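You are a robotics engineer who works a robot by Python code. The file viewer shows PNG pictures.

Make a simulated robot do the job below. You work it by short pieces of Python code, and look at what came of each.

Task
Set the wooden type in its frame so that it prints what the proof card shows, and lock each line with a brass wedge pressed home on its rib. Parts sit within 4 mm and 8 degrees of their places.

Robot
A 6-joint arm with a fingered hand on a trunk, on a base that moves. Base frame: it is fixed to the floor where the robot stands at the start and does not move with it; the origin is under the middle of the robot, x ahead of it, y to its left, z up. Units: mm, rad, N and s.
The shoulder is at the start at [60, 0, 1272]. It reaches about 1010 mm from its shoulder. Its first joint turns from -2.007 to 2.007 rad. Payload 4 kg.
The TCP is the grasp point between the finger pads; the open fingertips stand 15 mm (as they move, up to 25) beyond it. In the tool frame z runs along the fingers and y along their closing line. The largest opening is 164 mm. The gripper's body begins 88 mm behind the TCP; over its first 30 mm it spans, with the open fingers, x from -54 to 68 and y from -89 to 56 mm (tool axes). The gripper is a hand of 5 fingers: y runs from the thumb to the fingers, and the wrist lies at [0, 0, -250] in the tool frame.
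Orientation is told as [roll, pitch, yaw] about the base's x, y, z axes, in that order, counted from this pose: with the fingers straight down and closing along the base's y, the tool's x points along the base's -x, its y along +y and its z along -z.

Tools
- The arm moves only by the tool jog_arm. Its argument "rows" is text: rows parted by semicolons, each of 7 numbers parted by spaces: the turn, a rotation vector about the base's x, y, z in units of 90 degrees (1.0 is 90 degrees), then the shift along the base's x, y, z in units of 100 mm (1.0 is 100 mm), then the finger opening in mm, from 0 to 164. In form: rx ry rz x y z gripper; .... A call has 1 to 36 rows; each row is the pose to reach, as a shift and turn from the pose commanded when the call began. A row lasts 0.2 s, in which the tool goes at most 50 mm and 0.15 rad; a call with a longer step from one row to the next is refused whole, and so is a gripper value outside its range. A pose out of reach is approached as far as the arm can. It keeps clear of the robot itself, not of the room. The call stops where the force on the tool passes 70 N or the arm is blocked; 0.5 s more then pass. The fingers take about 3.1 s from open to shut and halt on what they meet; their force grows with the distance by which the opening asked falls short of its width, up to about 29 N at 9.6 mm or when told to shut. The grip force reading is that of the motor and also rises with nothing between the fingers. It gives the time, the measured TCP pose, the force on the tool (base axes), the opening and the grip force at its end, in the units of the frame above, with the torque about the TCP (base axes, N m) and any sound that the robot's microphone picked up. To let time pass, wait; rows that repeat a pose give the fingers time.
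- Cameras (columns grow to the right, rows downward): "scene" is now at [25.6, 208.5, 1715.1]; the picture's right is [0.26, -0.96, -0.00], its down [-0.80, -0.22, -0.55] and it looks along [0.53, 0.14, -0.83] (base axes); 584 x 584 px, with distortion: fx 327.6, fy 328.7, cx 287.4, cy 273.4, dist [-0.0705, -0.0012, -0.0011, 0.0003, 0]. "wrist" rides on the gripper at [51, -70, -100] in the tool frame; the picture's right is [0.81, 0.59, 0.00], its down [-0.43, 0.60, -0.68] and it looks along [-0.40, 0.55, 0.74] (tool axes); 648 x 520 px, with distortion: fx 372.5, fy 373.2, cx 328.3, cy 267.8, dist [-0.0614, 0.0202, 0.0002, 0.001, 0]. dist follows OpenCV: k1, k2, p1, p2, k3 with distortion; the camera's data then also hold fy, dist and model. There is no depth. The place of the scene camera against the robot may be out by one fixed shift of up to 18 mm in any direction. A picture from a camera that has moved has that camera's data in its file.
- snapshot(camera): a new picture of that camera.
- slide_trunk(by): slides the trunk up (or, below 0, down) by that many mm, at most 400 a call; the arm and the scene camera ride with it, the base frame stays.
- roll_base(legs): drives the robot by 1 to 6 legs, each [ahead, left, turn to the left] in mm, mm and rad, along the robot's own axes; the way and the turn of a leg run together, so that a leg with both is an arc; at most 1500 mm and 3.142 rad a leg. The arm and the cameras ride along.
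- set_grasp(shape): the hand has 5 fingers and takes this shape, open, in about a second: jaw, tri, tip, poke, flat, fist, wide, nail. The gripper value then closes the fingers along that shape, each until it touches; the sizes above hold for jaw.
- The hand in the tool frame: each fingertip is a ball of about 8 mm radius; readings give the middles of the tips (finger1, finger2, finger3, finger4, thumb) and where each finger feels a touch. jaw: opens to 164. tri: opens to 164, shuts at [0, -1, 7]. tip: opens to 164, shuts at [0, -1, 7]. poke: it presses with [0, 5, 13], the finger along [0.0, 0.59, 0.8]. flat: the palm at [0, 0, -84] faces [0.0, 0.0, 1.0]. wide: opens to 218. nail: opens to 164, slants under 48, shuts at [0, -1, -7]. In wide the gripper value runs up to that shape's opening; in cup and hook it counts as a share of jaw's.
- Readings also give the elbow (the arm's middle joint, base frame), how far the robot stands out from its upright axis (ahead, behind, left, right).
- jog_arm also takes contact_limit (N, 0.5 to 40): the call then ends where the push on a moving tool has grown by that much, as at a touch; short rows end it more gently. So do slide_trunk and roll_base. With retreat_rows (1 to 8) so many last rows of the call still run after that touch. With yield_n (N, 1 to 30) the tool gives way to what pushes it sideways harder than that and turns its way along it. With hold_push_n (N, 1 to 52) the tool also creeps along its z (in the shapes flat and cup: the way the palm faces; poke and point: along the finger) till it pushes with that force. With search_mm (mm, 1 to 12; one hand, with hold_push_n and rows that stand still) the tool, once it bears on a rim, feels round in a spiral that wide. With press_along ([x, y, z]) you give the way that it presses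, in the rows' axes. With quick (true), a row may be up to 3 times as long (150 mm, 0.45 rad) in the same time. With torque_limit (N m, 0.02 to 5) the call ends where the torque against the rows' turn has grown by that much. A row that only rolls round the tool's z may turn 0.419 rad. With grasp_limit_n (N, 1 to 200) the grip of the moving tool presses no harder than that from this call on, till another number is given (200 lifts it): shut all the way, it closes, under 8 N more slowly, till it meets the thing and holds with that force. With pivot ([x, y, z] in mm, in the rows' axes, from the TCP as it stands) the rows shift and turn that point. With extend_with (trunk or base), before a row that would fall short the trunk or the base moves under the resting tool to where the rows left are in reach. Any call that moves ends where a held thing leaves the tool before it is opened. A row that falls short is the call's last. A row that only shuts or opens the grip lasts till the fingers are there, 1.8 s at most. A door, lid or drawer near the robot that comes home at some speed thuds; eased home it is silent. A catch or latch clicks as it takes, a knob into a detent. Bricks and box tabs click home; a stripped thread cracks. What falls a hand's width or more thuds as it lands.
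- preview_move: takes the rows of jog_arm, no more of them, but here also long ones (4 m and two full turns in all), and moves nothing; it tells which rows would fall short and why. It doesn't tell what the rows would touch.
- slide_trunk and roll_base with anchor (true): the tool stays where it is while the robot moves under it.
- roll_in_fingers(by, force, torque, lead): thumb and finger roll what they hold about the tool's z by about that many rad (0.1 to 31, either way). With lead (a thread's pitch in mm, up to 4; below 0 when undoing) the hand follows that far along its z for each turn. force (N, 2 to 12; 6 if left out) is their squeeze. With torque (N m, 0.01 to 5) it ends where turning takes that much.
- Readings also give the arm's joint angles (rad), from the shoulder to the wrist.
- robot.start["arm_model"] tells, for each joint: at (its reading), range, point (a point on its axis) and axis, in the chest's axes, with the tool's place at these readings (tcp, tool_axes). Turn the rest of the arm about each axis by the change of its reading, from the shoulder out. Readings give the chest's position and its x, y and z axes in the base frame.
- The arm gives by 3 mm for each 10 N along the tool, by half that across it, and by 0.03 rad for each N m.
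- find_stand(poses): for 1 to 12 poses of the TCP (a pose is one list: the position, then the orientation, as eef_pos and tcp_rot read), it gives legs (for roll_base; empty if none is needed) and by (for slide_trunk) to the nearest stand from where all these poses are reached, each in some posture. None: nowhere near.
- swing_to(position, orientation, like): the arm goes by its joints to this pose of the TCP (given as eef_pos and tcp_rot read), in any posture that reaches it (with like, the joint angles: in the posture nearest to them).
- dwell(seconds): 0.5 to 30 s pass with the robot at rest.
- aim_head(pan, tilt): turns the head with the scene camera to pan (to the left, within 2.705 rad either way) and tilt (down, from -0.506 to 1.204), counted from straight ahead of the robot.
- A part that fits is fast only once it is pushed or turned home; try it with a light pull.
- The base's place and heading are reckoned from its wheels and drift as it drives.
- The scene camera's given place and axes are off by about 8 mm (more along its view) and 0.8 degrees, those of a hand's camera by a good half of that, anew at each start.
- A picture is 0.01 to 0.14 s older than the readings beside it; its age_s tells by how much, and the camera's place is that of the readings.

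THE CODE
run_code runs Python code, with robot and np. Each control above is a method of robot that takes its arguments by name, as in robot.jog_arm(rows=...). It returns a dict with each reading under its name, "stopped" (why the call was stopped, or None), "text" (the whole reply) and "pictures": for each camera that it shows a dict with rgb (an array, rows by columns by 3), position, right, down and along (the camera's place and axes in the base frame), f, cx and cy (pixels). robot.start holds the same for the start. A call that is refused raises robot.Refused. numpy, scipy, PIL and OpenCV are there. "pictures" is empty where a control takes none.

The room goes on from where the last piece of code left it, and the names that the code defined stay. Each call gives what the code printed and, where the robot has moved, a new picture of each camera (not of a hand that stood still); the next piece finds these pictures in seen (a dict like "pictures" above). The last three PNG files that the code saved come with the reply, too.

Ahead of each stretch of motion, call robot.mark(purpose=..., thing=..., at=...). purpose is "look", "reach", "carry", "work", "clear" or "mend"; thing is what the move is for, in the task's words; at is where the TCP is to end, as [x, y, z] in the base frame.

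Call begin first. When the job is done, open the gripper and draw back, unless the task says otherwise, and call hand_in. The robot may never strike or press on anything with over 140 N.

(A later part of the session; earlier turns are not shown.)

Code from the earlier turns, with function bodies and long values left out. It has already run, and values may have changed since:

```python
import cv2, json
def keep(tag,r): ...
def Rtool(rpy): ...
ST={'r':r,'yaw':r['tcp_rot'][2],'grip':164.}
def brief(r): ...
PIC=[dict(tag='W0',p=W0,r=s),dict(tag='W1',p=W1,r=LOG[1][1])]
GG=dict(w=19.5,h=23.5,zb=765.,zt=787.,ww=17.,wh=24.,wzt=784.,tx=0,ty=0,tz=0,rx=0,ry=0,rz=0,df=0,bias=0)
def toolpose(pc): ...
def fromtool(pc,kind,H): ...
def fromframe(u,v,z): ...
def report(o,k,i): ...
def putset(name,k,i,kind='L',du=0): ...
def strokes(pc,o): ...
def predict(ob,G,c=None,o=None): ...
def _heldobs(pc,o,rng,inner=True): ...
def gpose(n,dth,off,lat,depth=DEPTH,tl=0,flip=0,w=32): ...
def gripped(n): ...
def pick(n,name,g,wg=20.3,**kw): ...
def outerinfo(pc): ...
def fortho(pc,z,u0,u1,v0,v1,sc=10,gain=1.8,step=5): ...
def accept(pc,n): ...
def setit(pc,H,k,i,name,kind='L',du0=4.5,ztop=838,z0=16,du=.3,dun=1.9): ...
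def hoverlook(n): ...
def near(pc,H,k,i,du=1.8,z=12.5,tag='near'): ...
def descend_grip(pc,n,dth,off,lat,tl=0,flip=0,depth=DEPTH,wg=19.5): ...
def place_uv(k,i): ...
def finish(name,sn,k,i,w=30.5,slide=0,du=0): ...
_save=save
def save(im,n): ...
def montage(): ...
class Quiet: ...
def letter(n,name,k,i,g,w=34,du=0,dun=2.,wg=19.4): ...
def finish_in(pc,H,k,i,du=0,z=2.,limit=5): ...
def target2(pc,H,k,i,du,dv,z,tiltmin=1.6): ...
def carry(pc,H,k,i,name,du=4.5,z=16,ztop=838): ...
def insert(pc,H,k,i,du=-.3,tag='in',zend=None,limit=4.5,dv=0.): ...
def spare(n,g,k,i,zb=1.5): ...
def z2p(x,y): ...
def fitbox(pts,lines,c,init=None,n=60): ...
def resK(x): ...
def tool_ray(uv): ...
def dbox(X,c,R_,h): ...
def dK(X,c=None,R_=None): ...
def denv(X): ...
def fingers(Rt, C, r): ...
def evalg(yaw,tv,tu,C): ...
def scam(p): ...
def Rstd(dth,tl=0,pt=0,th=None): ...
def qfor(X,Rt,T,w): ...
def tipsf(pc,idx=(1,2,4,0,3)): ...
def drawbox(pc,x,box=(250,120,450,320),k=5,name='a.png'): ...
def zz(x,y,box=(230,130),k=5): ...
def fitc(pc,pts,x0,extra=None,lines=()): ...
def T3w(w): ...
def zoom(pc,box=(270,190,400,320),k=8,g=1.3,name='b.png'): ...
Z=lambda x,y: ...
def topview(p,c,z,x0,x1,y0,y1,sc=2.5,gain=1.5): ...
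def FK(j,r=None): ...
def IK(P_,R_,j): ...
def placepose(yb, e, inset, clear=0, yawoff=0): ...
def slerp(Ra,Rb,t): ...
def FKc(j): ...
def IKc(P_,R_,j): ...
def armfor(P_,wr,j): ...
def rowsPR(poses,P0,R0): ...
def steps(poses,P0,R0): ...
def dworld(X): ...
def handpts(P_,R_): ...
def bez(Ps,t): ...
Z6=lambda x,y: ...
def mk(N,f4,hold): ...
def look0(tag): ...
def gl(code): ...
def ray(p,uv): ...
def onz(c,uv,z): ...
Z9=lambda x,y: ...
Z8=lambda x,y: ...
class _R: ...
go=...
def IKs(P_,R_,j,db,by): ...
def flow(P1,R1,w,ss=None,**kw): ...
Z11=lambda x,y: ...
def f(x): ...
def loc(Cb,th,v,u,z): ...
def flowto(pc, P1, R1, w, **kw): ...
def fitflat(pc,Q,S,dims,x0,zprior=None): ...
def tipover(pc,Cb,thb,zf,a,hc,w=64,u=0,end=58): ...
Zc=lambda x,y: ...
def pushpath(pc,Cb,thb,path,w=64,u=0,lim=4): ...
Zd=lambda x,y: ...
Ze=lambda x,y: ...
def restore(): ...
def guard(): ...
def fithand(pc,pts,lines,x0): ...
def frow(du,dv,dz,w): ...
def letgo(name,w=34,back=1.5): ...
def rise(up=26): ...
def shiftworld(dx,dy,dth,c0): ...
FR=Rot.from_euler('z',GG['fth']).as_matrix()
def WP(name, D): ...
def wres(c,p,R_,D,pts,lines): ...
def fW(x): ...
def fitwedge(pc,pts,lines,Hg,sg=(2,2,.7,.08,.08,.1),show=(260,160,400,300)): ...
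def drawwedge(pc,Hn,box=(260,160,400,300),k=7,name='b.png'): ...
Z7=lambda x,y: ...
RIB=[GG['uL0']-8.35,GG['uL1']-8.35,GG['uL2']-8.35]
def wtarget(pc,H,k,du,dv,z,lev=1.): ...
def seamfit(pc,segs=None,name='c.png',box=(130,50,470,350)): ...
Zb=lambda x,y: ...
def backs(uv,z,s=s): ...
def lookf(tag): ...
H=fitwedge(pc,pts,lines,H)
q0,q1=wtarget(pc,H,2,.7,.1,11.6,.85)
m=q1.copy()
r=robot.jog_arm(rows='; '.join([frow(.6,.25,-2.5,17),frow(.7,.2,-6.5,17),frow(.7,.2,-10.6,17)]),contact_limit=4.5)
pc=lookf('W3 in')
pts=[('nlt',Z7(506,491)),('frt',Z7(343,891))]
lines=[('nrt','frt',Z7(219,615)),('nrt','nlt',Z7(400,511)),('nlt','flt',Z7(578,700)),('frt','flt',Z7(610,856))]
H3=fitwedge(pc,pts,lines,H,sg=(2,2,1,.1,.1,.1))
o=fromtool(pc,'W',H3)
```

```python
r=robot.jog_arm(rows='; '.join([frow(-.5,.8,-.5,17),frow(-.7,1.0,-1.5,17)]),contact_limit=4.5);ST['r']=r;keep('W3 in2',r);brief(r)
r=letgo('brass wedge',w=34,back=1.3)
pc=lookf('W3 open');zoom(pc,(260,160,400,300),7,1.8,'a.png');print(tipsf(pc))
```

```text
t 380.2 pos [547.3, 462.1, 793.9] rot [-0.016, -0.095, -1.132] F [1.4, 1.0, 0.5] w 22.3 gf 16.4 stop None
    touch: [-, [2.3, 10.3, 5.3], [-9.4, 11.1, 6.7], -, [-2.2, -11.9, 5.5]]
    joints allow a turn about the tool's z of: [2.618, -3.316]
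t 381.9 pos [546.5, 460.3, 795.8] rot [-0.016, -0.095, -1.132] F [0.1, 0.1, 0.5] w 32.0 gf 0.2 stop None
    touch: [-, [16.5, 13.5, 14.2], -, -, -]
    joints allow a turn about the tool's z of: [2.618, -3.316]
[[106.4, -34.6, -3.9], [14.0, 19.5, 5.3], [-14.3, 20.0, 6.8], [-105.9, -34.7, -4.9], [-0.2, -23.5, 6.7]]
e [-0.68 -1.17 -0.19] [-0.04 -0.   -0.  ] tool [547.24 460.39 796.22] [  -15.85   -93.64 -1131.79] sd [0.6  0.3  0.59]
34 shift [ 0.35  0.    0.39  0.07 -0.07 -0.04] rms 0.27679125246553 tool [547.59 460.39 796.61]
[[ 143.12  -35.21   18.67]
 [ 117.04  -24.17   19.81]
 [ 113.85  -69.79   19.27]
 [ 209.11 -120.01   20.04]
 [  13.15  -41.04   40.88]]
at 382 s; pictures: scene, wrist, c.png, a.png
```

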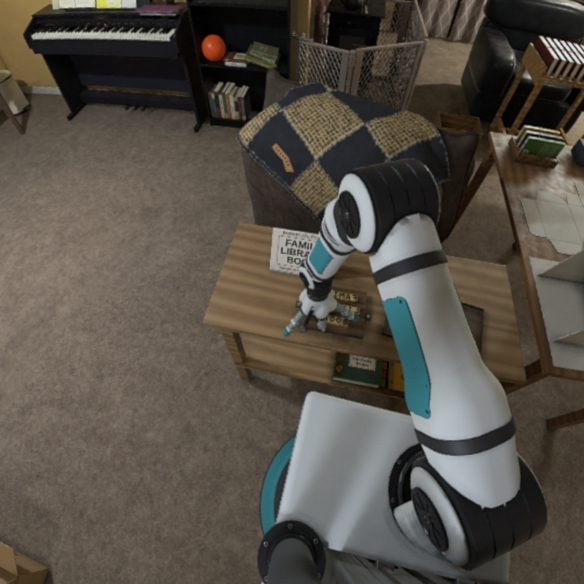

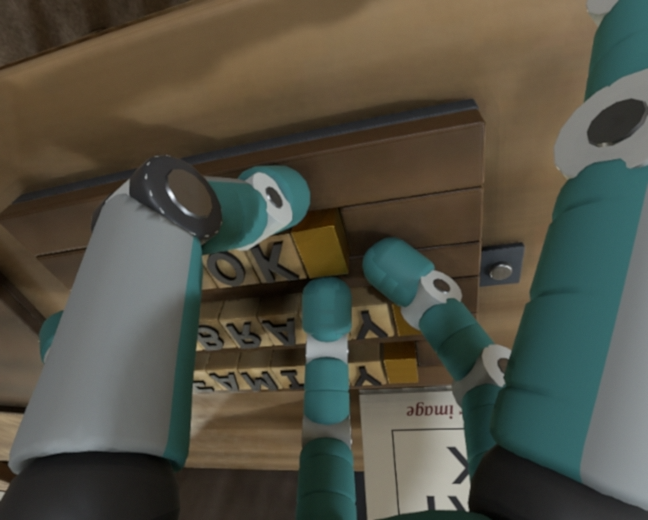

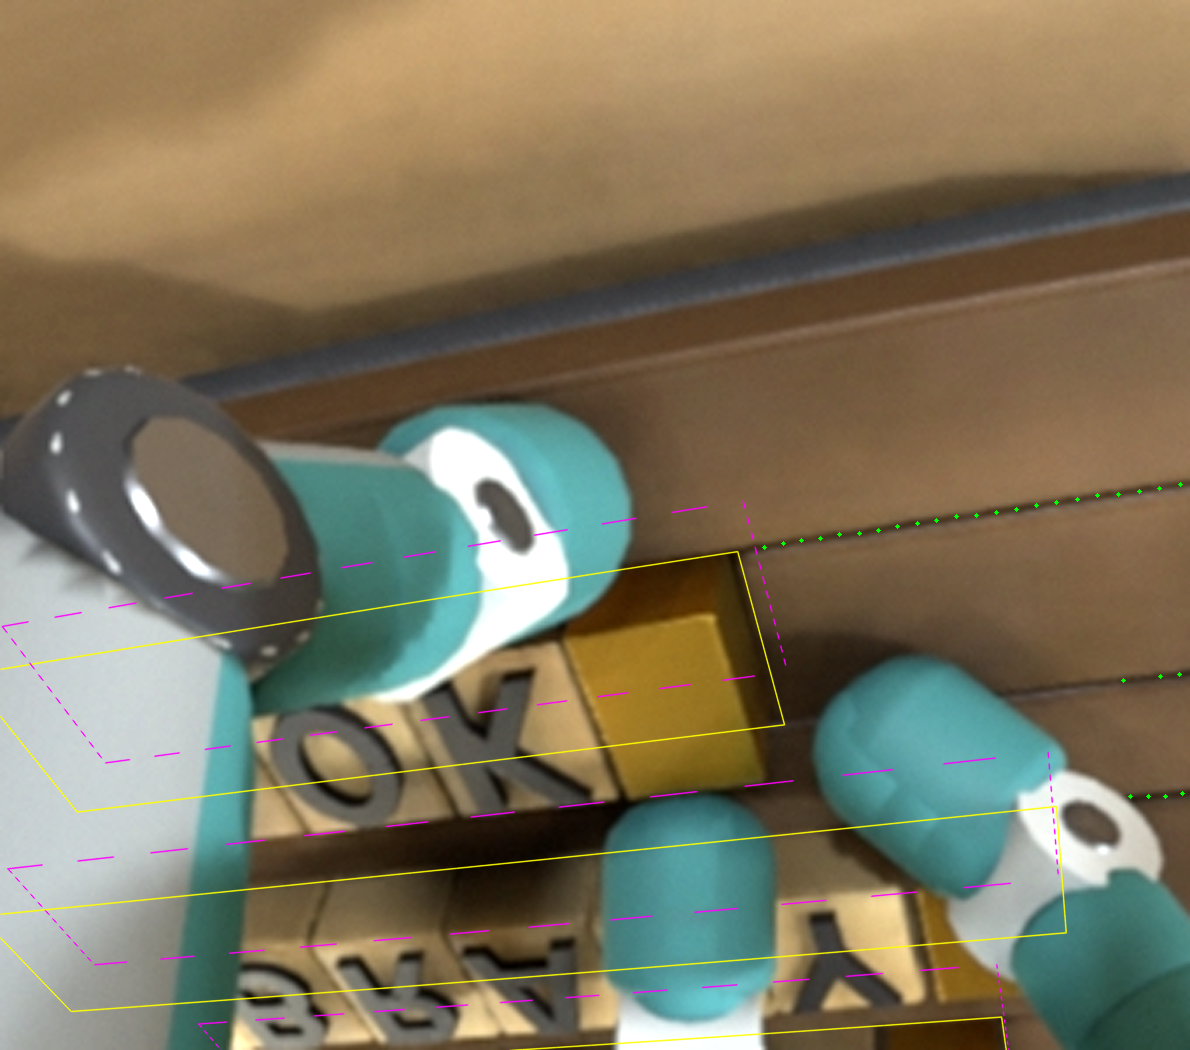

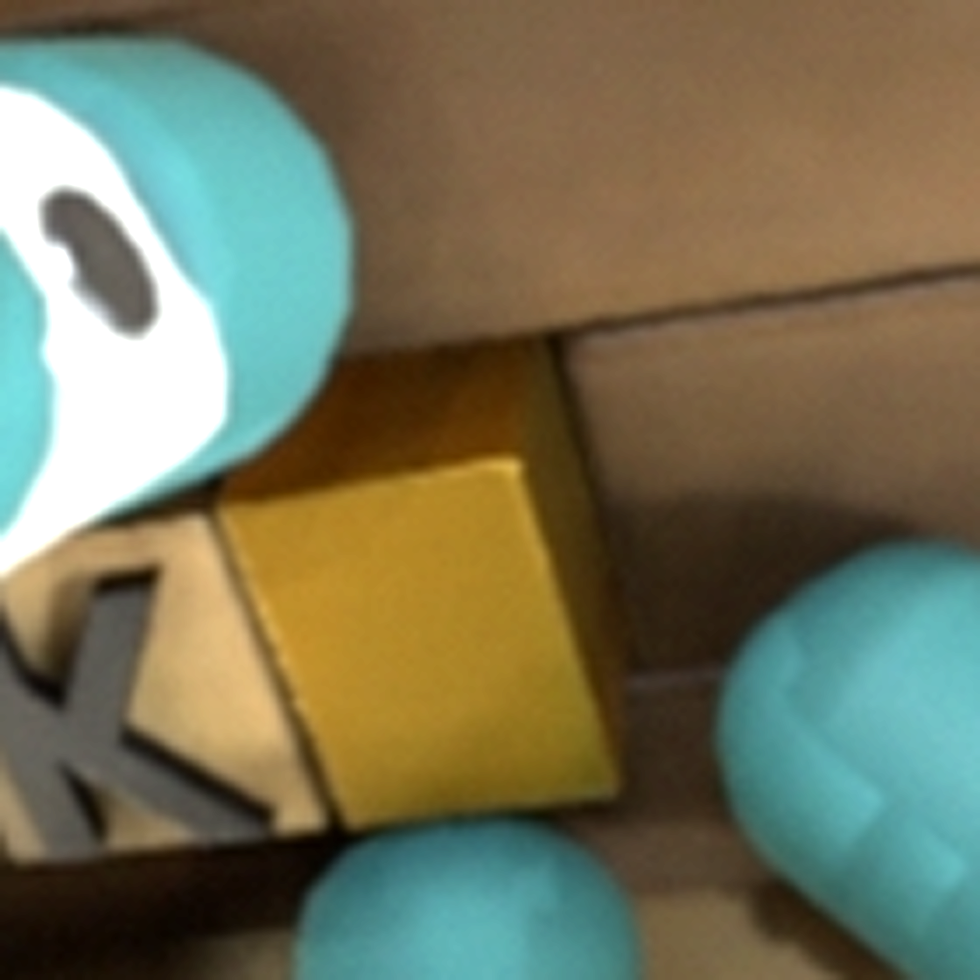

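```python
putset('sW2',2,4,kind='W')
Pa,Ra=toolpose(pc)
R1=Rtool([0,0,-1.13]);top=fromframe(RIB[2],GG['v2'],22.5);P1=top+[0,0,31]-R1@[0,5,13.]
print(P1)
robot.mark(purpose='clear',thing='brass wedge',at=[round(x) for x in P1])
poses=[(Pa+[0,0,4],Ra,34),(Pa+[0,0,15],Ra,34),(Pa+(P1-Pa)*[.5,.5,.75],slerp(Ra,R1,.5),36),(P1,R1,38)]
r=robot.jog_arm(rows=rowsPR(poses,Pa,Ra));ST['r']=r;ST['grip']=38;brief(r)
robot.mark(purpose='reach',thing='brass wedge',at=[round(x) for x in top-R1@[0,5,13.]])
r=robot.set_grasp(shape='poke');ST['r']=r;print(r['text'])
```

```text
[547.12 456.51 837.56]
t 383.2 pos [544.6, 458.6, 838.4] rot [0.001, -0.001, -1.132] F [0.7, 0.0, 0.8] w 38.2 gf 0.0 stop None
    joints allow a turn about the tool's z of: [2.967, -2.967]
t: 384.8
eef_pos: [544.7, 458.5, 838.3]
tcp_rot: [0.001, -0.001, -1.132]
force: [-0.2, -0.1, -0.1]
wrist_torque: [0.04, 0.01, 0.0]
width: 0.0
gripper_force: 0.1
shape: poke
fingertips: [[24.0, -7.7, -30.8], [13.5, 20.0, -31.4], [-14.6, 19.9, -29.5], [-24.2, -8.2, -31.3], [0.1, 4.3, 4.9]]
joint angles: [-0.51, 0.902, 0.0, 1.901, -0.005, 0.335, 0.072]
elbow: [392.3, 376.4, 1460.4]
trunk travel left (down, up): [-797.0, 193.0]
robot x, y, heading: [69.1, 229.0, -0.002]
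stands out: [560.0, 335.0, 320.0, 319.0]
chest position: [71.4, 231.3, 1269.0]
chest axes: [[1.0, -0.004, -0.0015], [0.004, 1.0, -0.0019], [0.0015, 0.0019, 1.0]]
head pan, tilt: [0.265, 0.984]
at 385 s; pictures: scene, wrist
```

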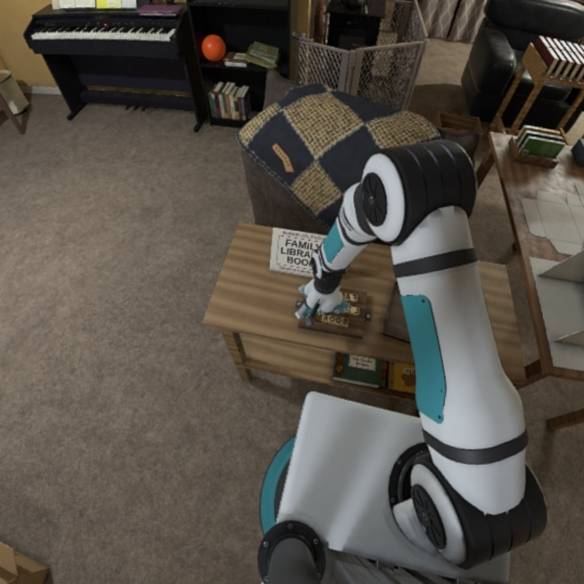

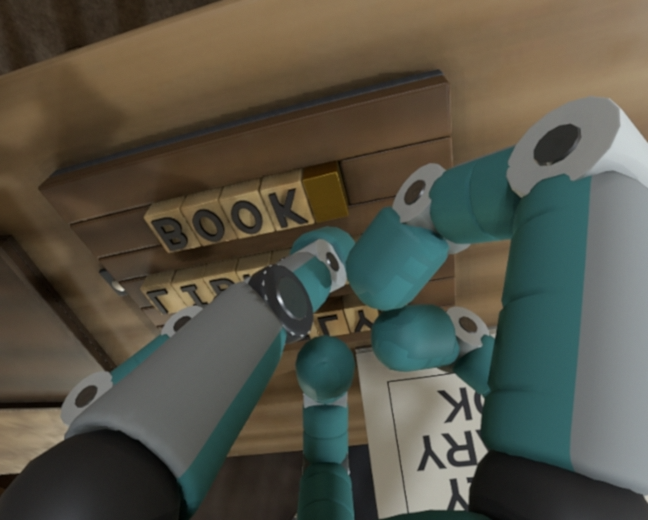

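```python
keep('poke',r)
pc=look0('poke');pc['frame']=True;pc['e'][:3]=.5*(np.array(pc['r']['eef_pos'])-toolpose(pc)[0]);pc['e'][2]+=.5;seamfit(pc,box=(120,50,470,350))
zoom(pc,(230,130,370,270),7,1.8,'a.png');print(tipsf(pc))
```

```text
27 shift [ 0.12  0.    0.67 -0.16 -0.19  0.42] rms 0.30144665342799914 tool [545.32 458.43 838.85]
[[141.58 -37.15  99.23]
 [115.48 -26.75  97.37]
 [123.28 -46.6   62.9 ]
 [140.98 -66.77  98.54]
 [ 96.08 -49.24  99.1 ]]
at 385 s; pictures: c.png, a.png
```

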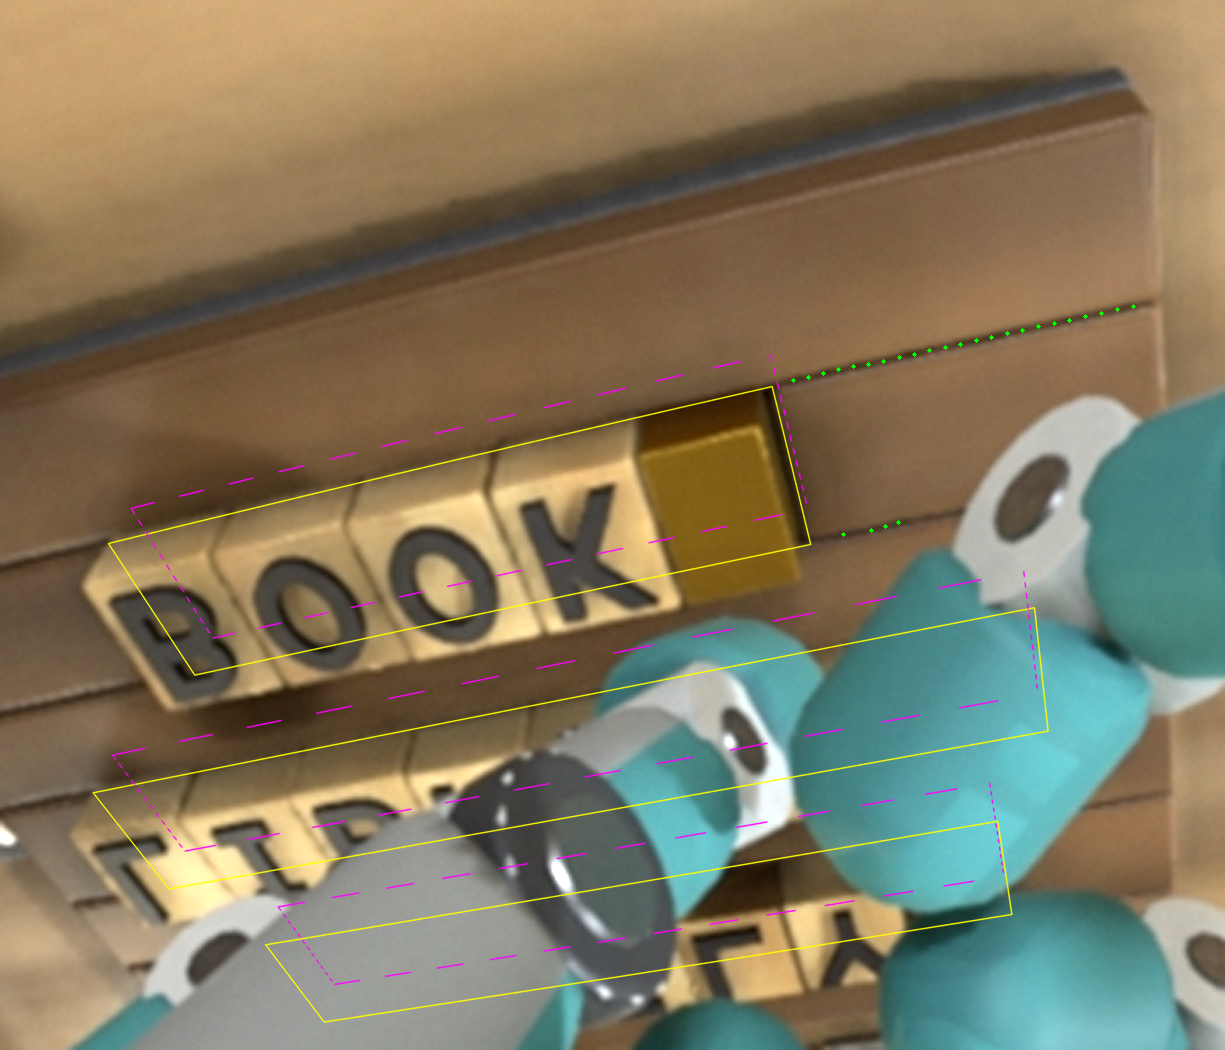

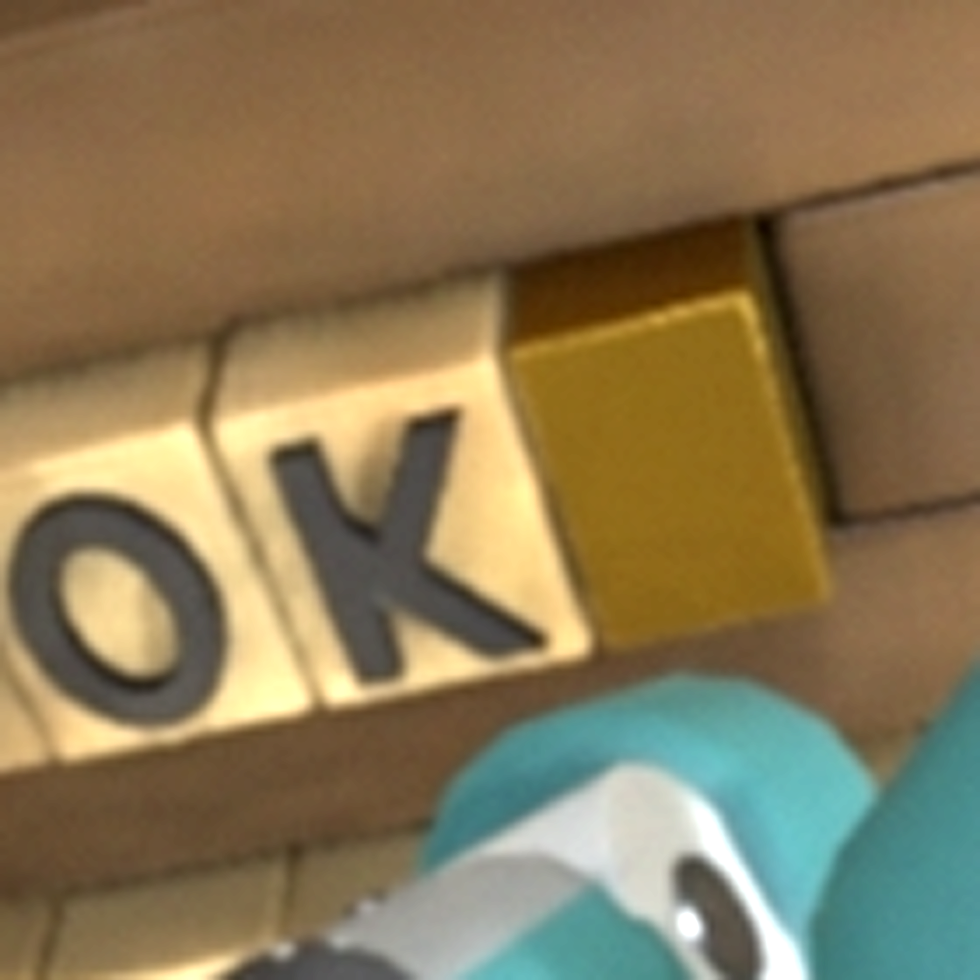

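```python
def showr(r):
    print('t',r['t'],'pos',r['eef_pos'],'F',r['force'],'thumb',r['fingertips'][4],'stop',r['stopped'])
    for l in r['text'].split('\n'):
        if any(k in l for k in('heard','sound','touch','mean force','click')): print('    ',l)
T=tipsf(pc)[2];du=122.0-T[0];dv=GG['v2']-.2-T[1];dz=29.-T[2]
Pa,Ra=toolpose(pc)
robot.mark(purpose='work',thing='brass wedge',at=[round(x) for x in Pa+FR@[dv,du,dz]])
rows=[frow(du*.5,dv*.5,dz*.25,0),frow(du,dv,dz*.55,0),frow(du,dv,dz+7,0),frow(du,dv,dz+3,0)]+[frow(du,dv,dz+1-1.5*j,0) for j in range(8)]
r=robot.jog_arm(rows='; '.join(rows),contact_limit=20);ST['r']=r;keep('press3',r);showr(r)
pc=look0('press3');pc['frame']=True;pc['e'][:3]=.5*(np.array(pc['r']['eef_pos'])-toolpose(pc)[0]);seamfit(pc);print(tipsf(pc)[2])
zoom(pc,(260,160,400,300),7,1.8,'a.png')
```

```text
t 388.2 pos [549.1, 455.2, 805.1] F [-0.7, 1.3, 6.5] thumb [-0.4, -0.1, 6.6] stop stopped in row 12: the force on the tool changed by as much as was asked; the commanded pose now lies on the row's line, as far along as the tool got
     touch: [-, -, -, -, [0.8, -0.7, 16.2]]
     heard: snap
11 shift [ 0.39  0.    0.06  0.01 -0.01 -0.02] rms 0.14969550047117403 tool [550.33 456.03 806.1 ]
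[118.5  -45.63  28.44]
at 388 s; pictures: scene, wrist, c.png, a.png
```

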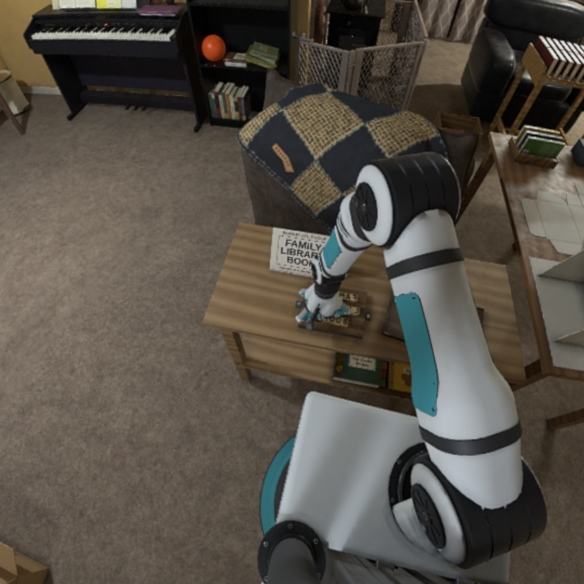

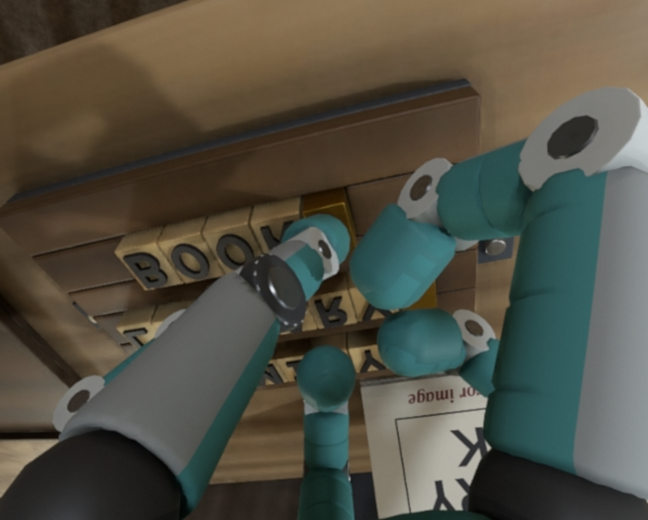

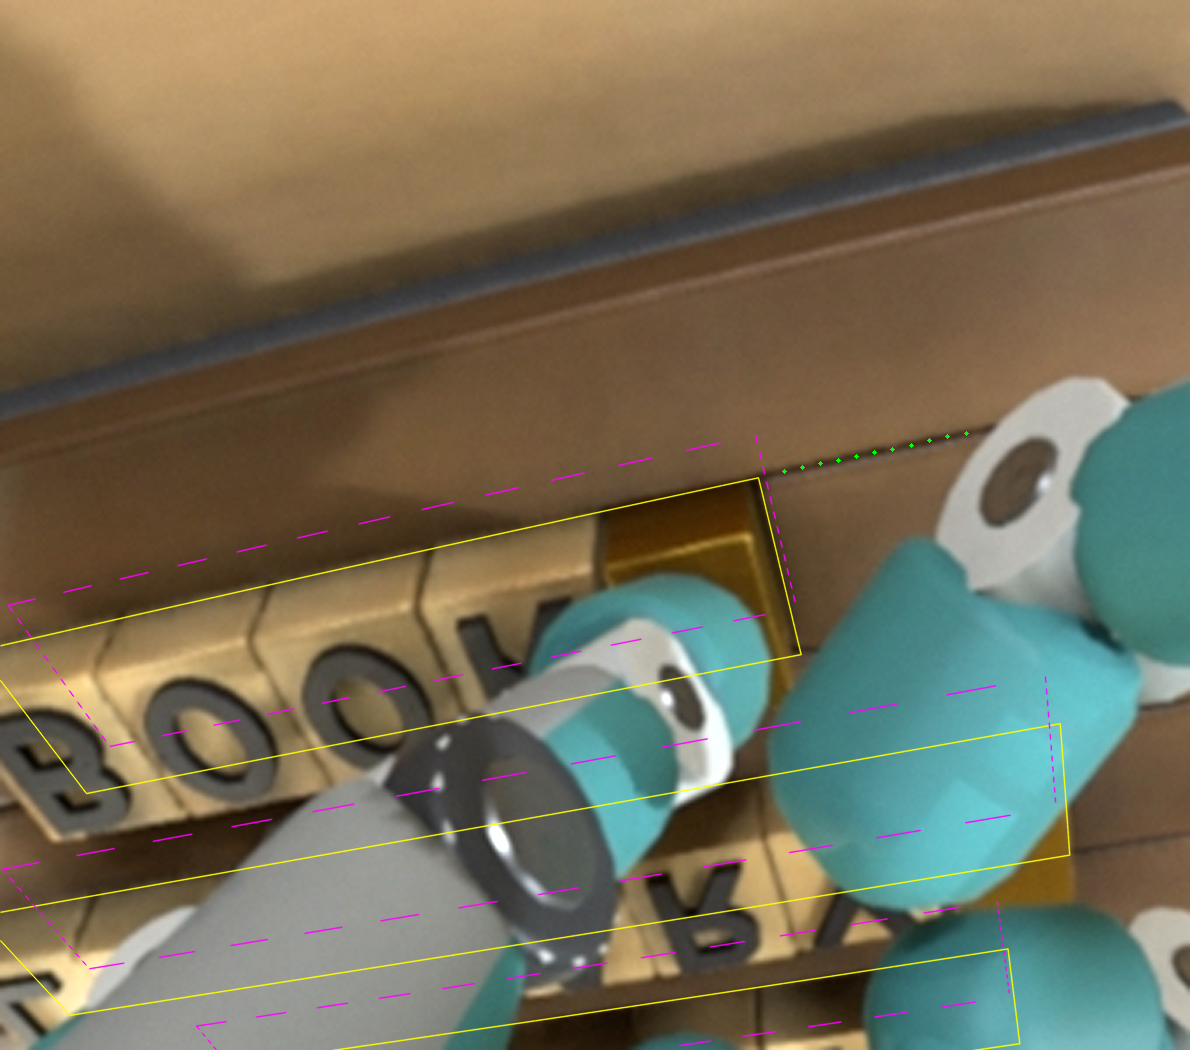

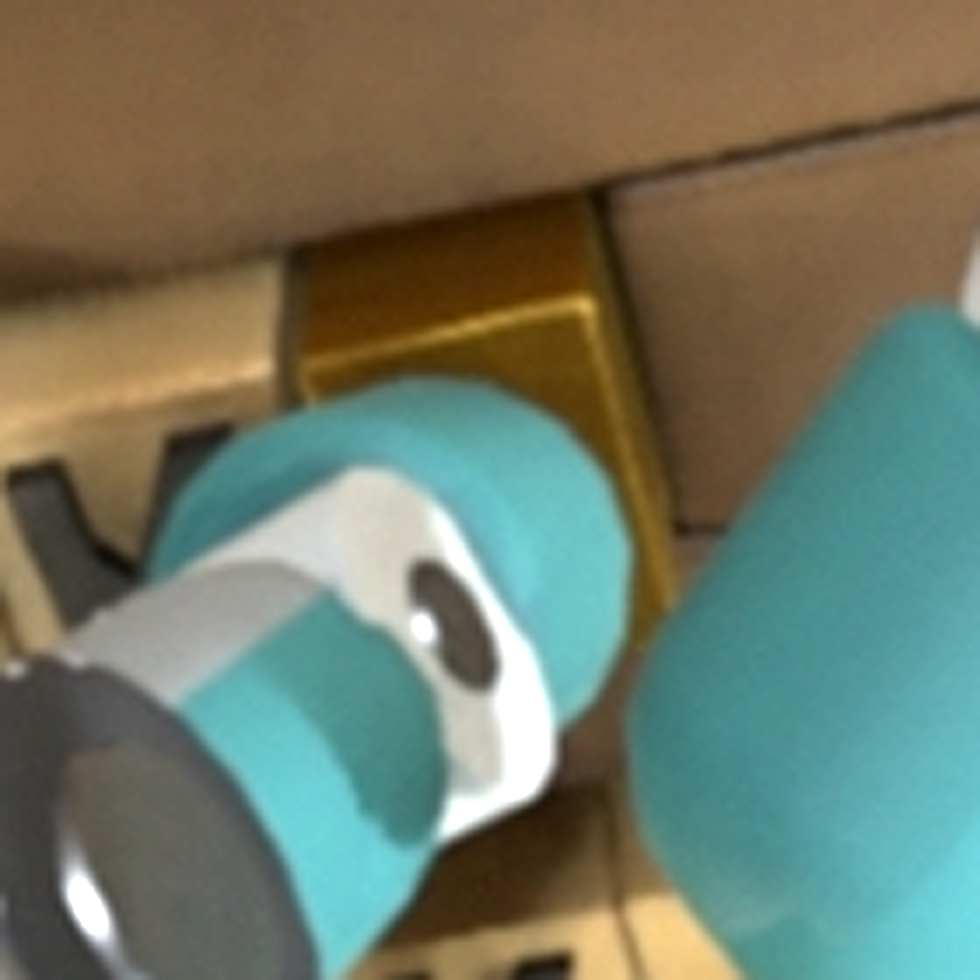

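```python
def over(pc,k,zc=39.,zarc=47.,tip=np.array([0,2.,5.8])):
    Pa,Ra=toolpose(pc);vc=(GG['v0'],0,GG['v2'])[k]
    C1=fromframe(RIB[k]+.6,vc,zc);P1=C1-Ra@tip;d=P1-Pa
    robot.mark(purpose='reach',thing='brass wedge',at=[round(x) for x in P1-[0,0,zc-29]])
    up=zarc-(Pa+Ra@tip)[2]+GG['zs']
    D=[[0,0,5],[0,0,up*.75],[d[0]*.25,d[1]*.25,up],[d[0]*.65,d[1]*.65,up],[d[0]*.94,d[1]*.94,(up+d[2])/2],d]
    r=robot.jog_arm(rows='; '.join('0 0 0 %.5f %.5f %.5f 0'%tuple(np.array(x)/100) for x in D));ST['r']=r;keep('over%d'%k,r);showr(r)
    pc=look0('over%d'%k);pc['frame']=True;pc['e'][:3]=.5*(np.array(pc['r']['eef_pos'])-toolpose(pc)[0]);pc['e'][2]+=.5;seamfit(pc,box=(150,20,490,320));print('thumb',tipsf(pc)[2],'wedge',RIB[k],vc)
    zoom(pc,(260,160,400,300),7,1.8,'a.png');return pc
pc=over(pc,1)
```

```text
t 389.8 pos [590.9, 490.9, 812.5] F [-0.3, 0.8, 0.2] thumb [-0.4, -0.1, 6.6] stop None
57 shift [-0.35 -0.    1.21 -0.48  0.22  1.78] rms 0.47342119398678006 tool [591.16 491.75 814.63]
thumb [151.88  -2.9   36.97] wedge 151.89394079062882 0
at 390 s; pictures: scene, wrist, c.png, a.png
```

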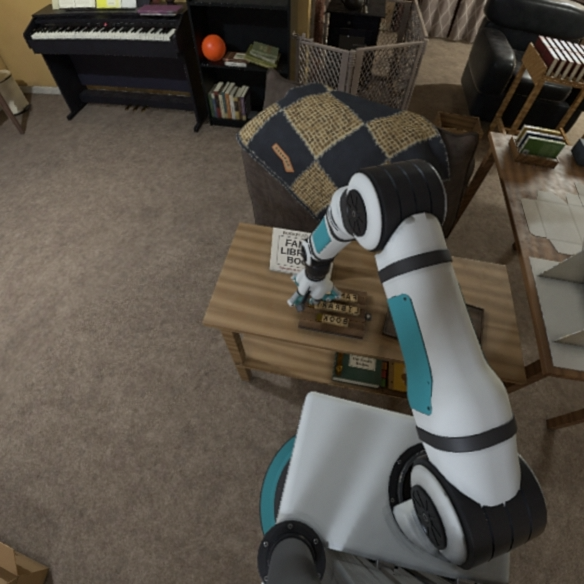

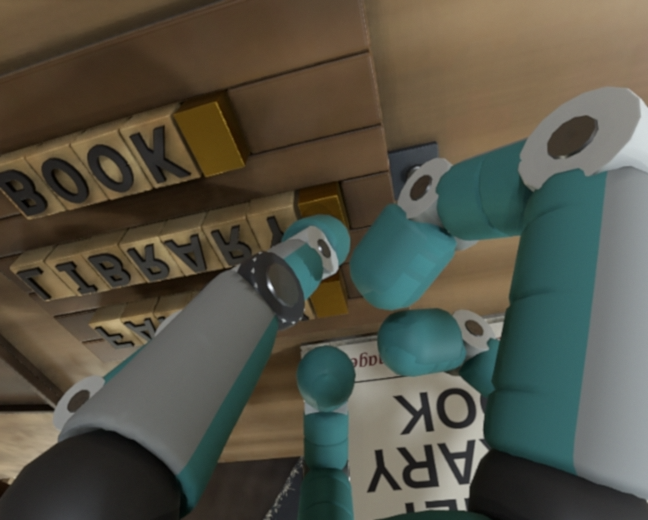

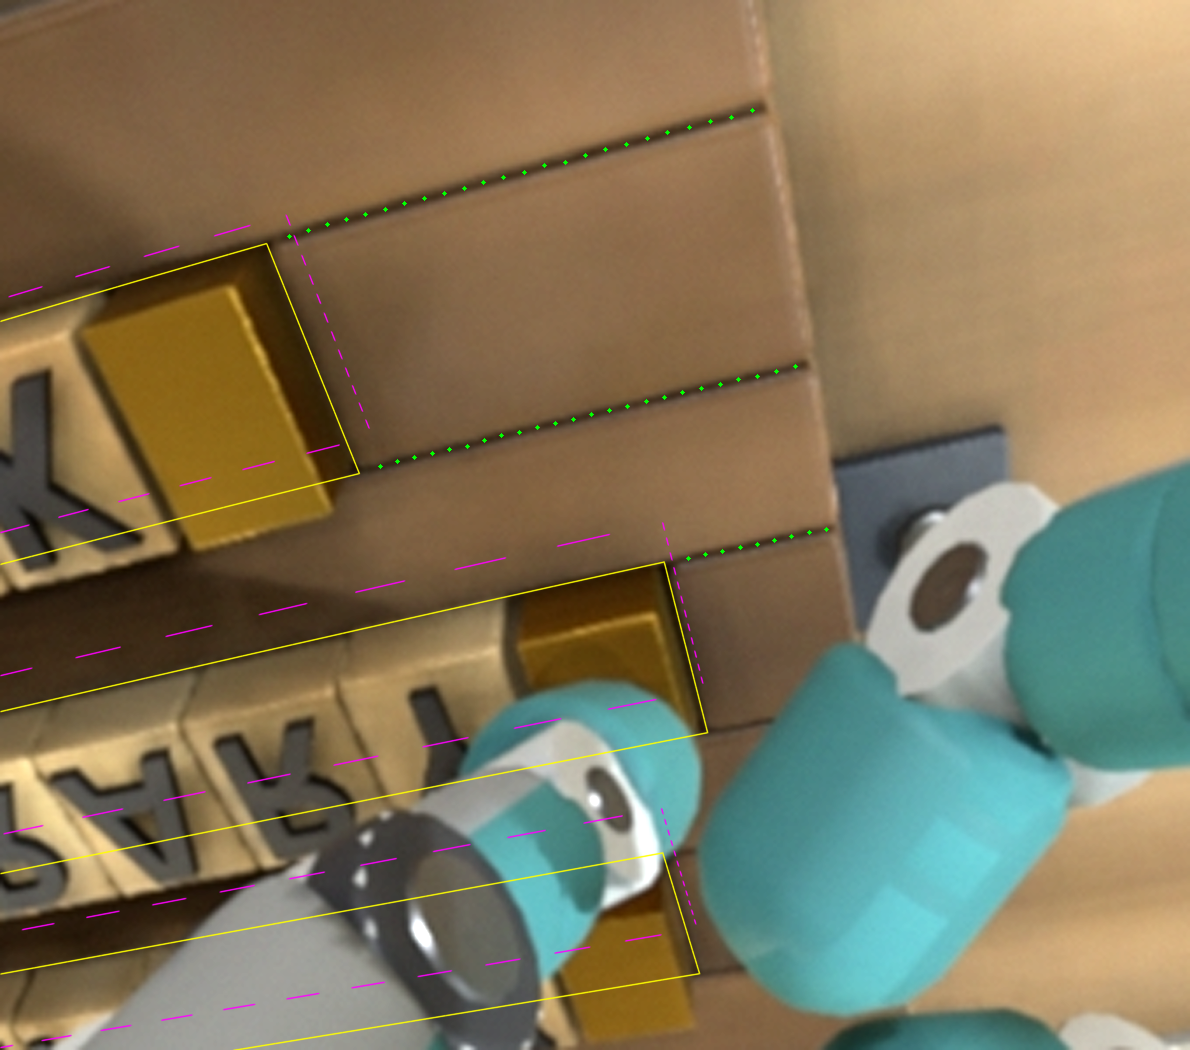

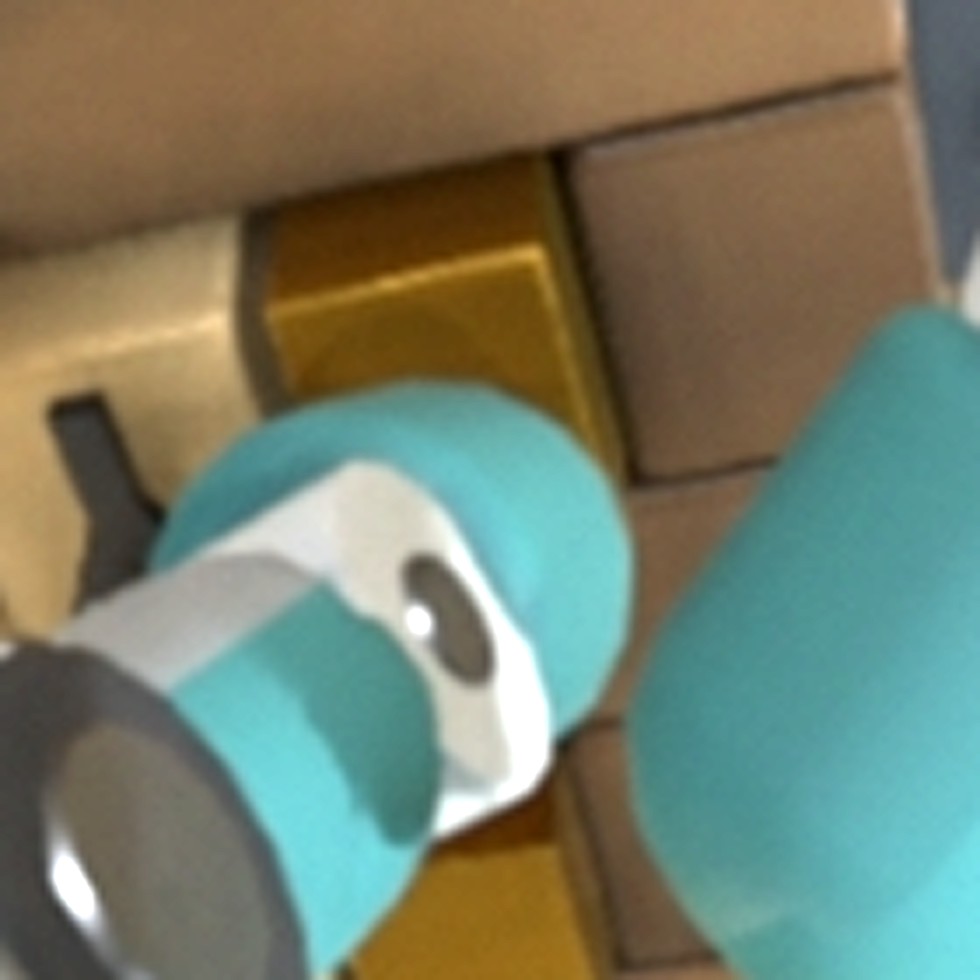

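```python
def press(pc,k):
    vc=(GG['v0'],0,GG['v2'])[k];T=tipsf(pc)[2];du=RIB[k]+.3-T[0];dv=vc-.5-T[1];dz=30.-T[2]
    Pa,Ra=toolpose(pc)
    robot.mark(purpose='work',thing='brass wedge',at=[round(x) for x in Pa+FR@[dv,du,dz]])
    rows=[frow(du*.8,dv*.8,(dz+2)*.5,0),frow(du,dv,dz+2,0)]+[frow(du,dv,dz-1.5*j,0) for j in range(9)]
    r=robot.jog_arm(rows='; '.join(rows),contact_limit=20);ST['r']=r;keep('press%d'%k,r);showr(r)
    pc=look0('press%d'%k);pc['frame']=True;pc['e'][:3]=.5*(np.array(pc['r']['eef_pos'])-toolpose(pc)[0]);pc['e'][2]+=1;seamfit(pc,box=(150,20,490,320));print(tipsf(pc)[2])
    zoom(pc,(260,160,400,300),7,1.8,'a.png');return pc
pc=press(pc,1)
```

```text
t 392.3 pos [592.6, 491.3, 804.7] F [0.4, -1.6, 4.4] thumb [-0.6, 0.4, 6.0] stop stopped in row 10: the force on the tool changed by as much as was asked; the commanded pose now lies on the row's line, as far along as the tool got
     touch: [-, -, -, -, [0.9, -0.4, 15.2]]
     heard: snap
57 shift [ 0.72  0.   -0.04 -0.38  0.59  0.91] rms 0.49125343650247866 tool [593.47 491.07 806.04]
[151.07  -0.11  28.98]
at 392 s; pictures: scene, wrist, c.png, a.png
```

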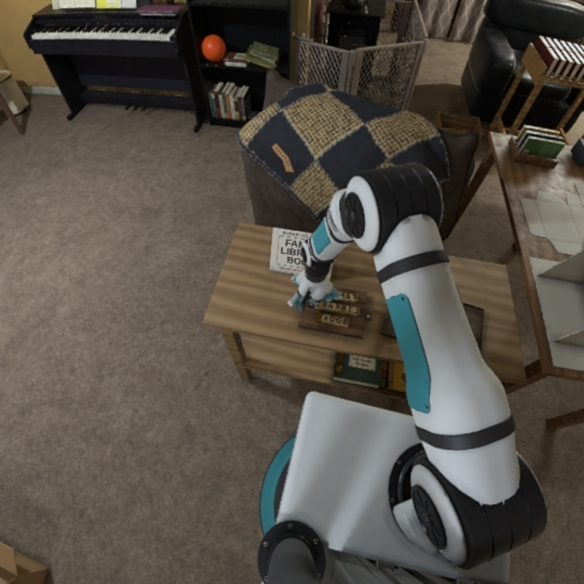

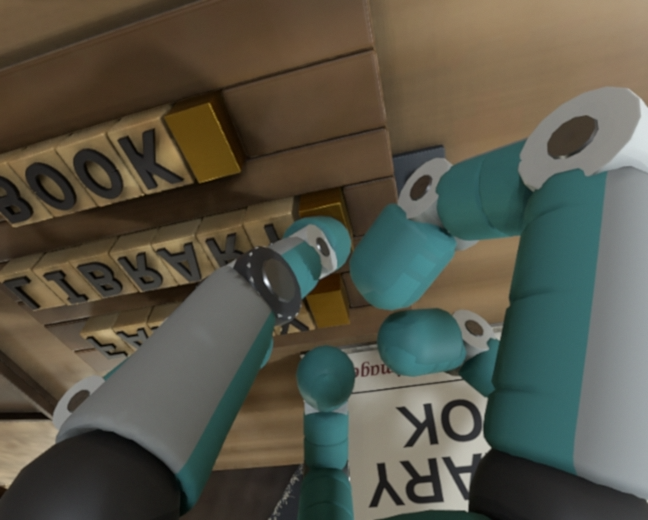

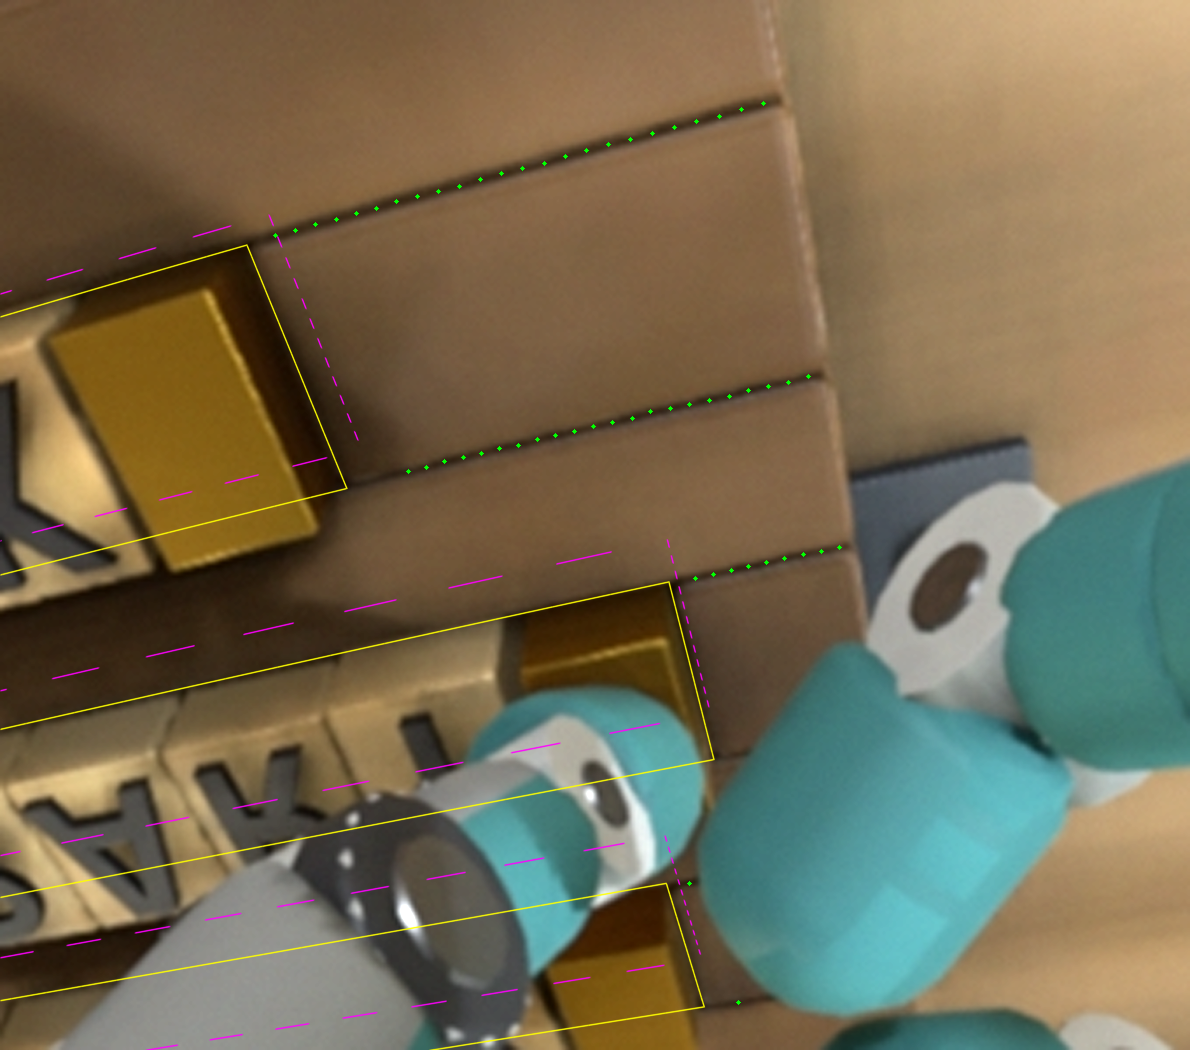

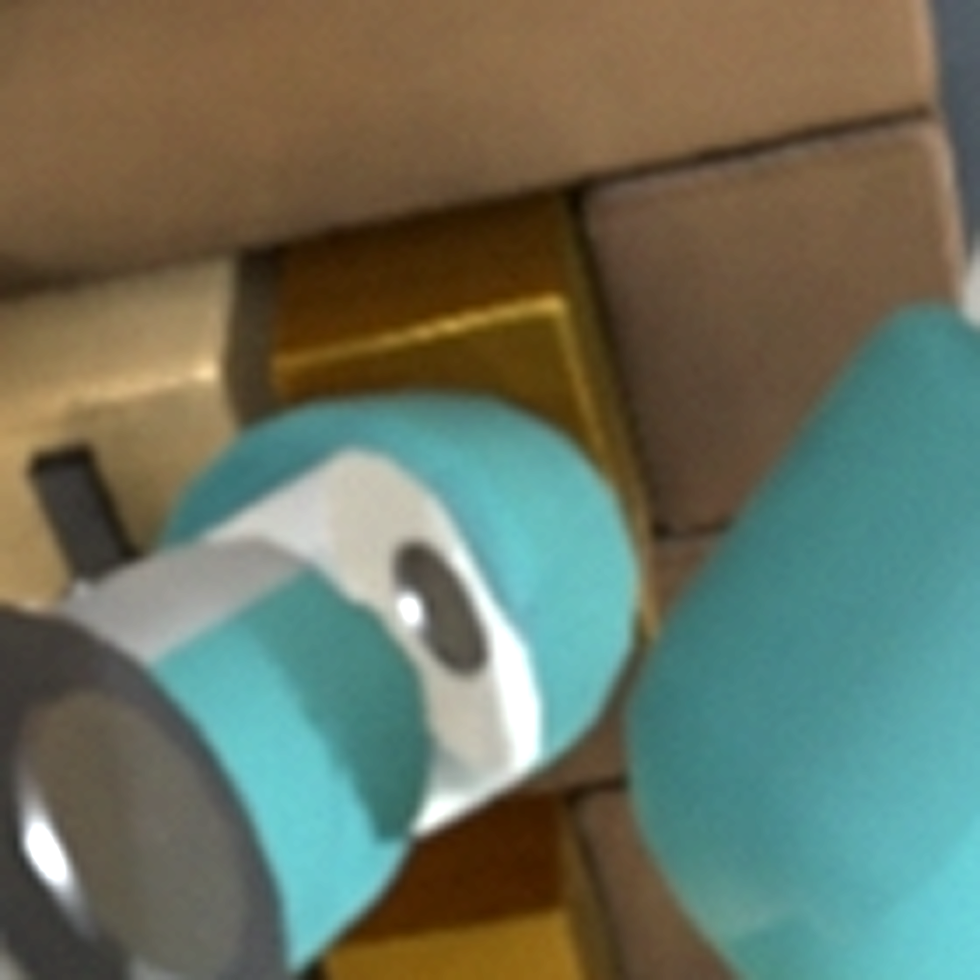

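```python
pa=[p for p in PIC if p['tag']=='poke'][-1];pb=[p for p in PIC if p['tag']=='over1'][-1]
ia=cv2.resize(pa['p']['rgb'][320:520,290:500],None,fx=3,fy=3,interpolation=cv2.INTER_CUBIC);ib=cv2.resize(pb['p']['rgb'][320:520,290:500],None,fx=3,fy=3,interpolation=cv2.INTER_CUBIC)
_save(np.hstack([ia,ib]),'a.png')
s=seen['scene'];_save(cv2.resize(s['rgb'][215:345,255:385],None,fx=7,fy=7,interpolation=cv2.INTER_CUBIC),'b.png')
```

```text
at 392 s; pictures: a.png, b.png
```

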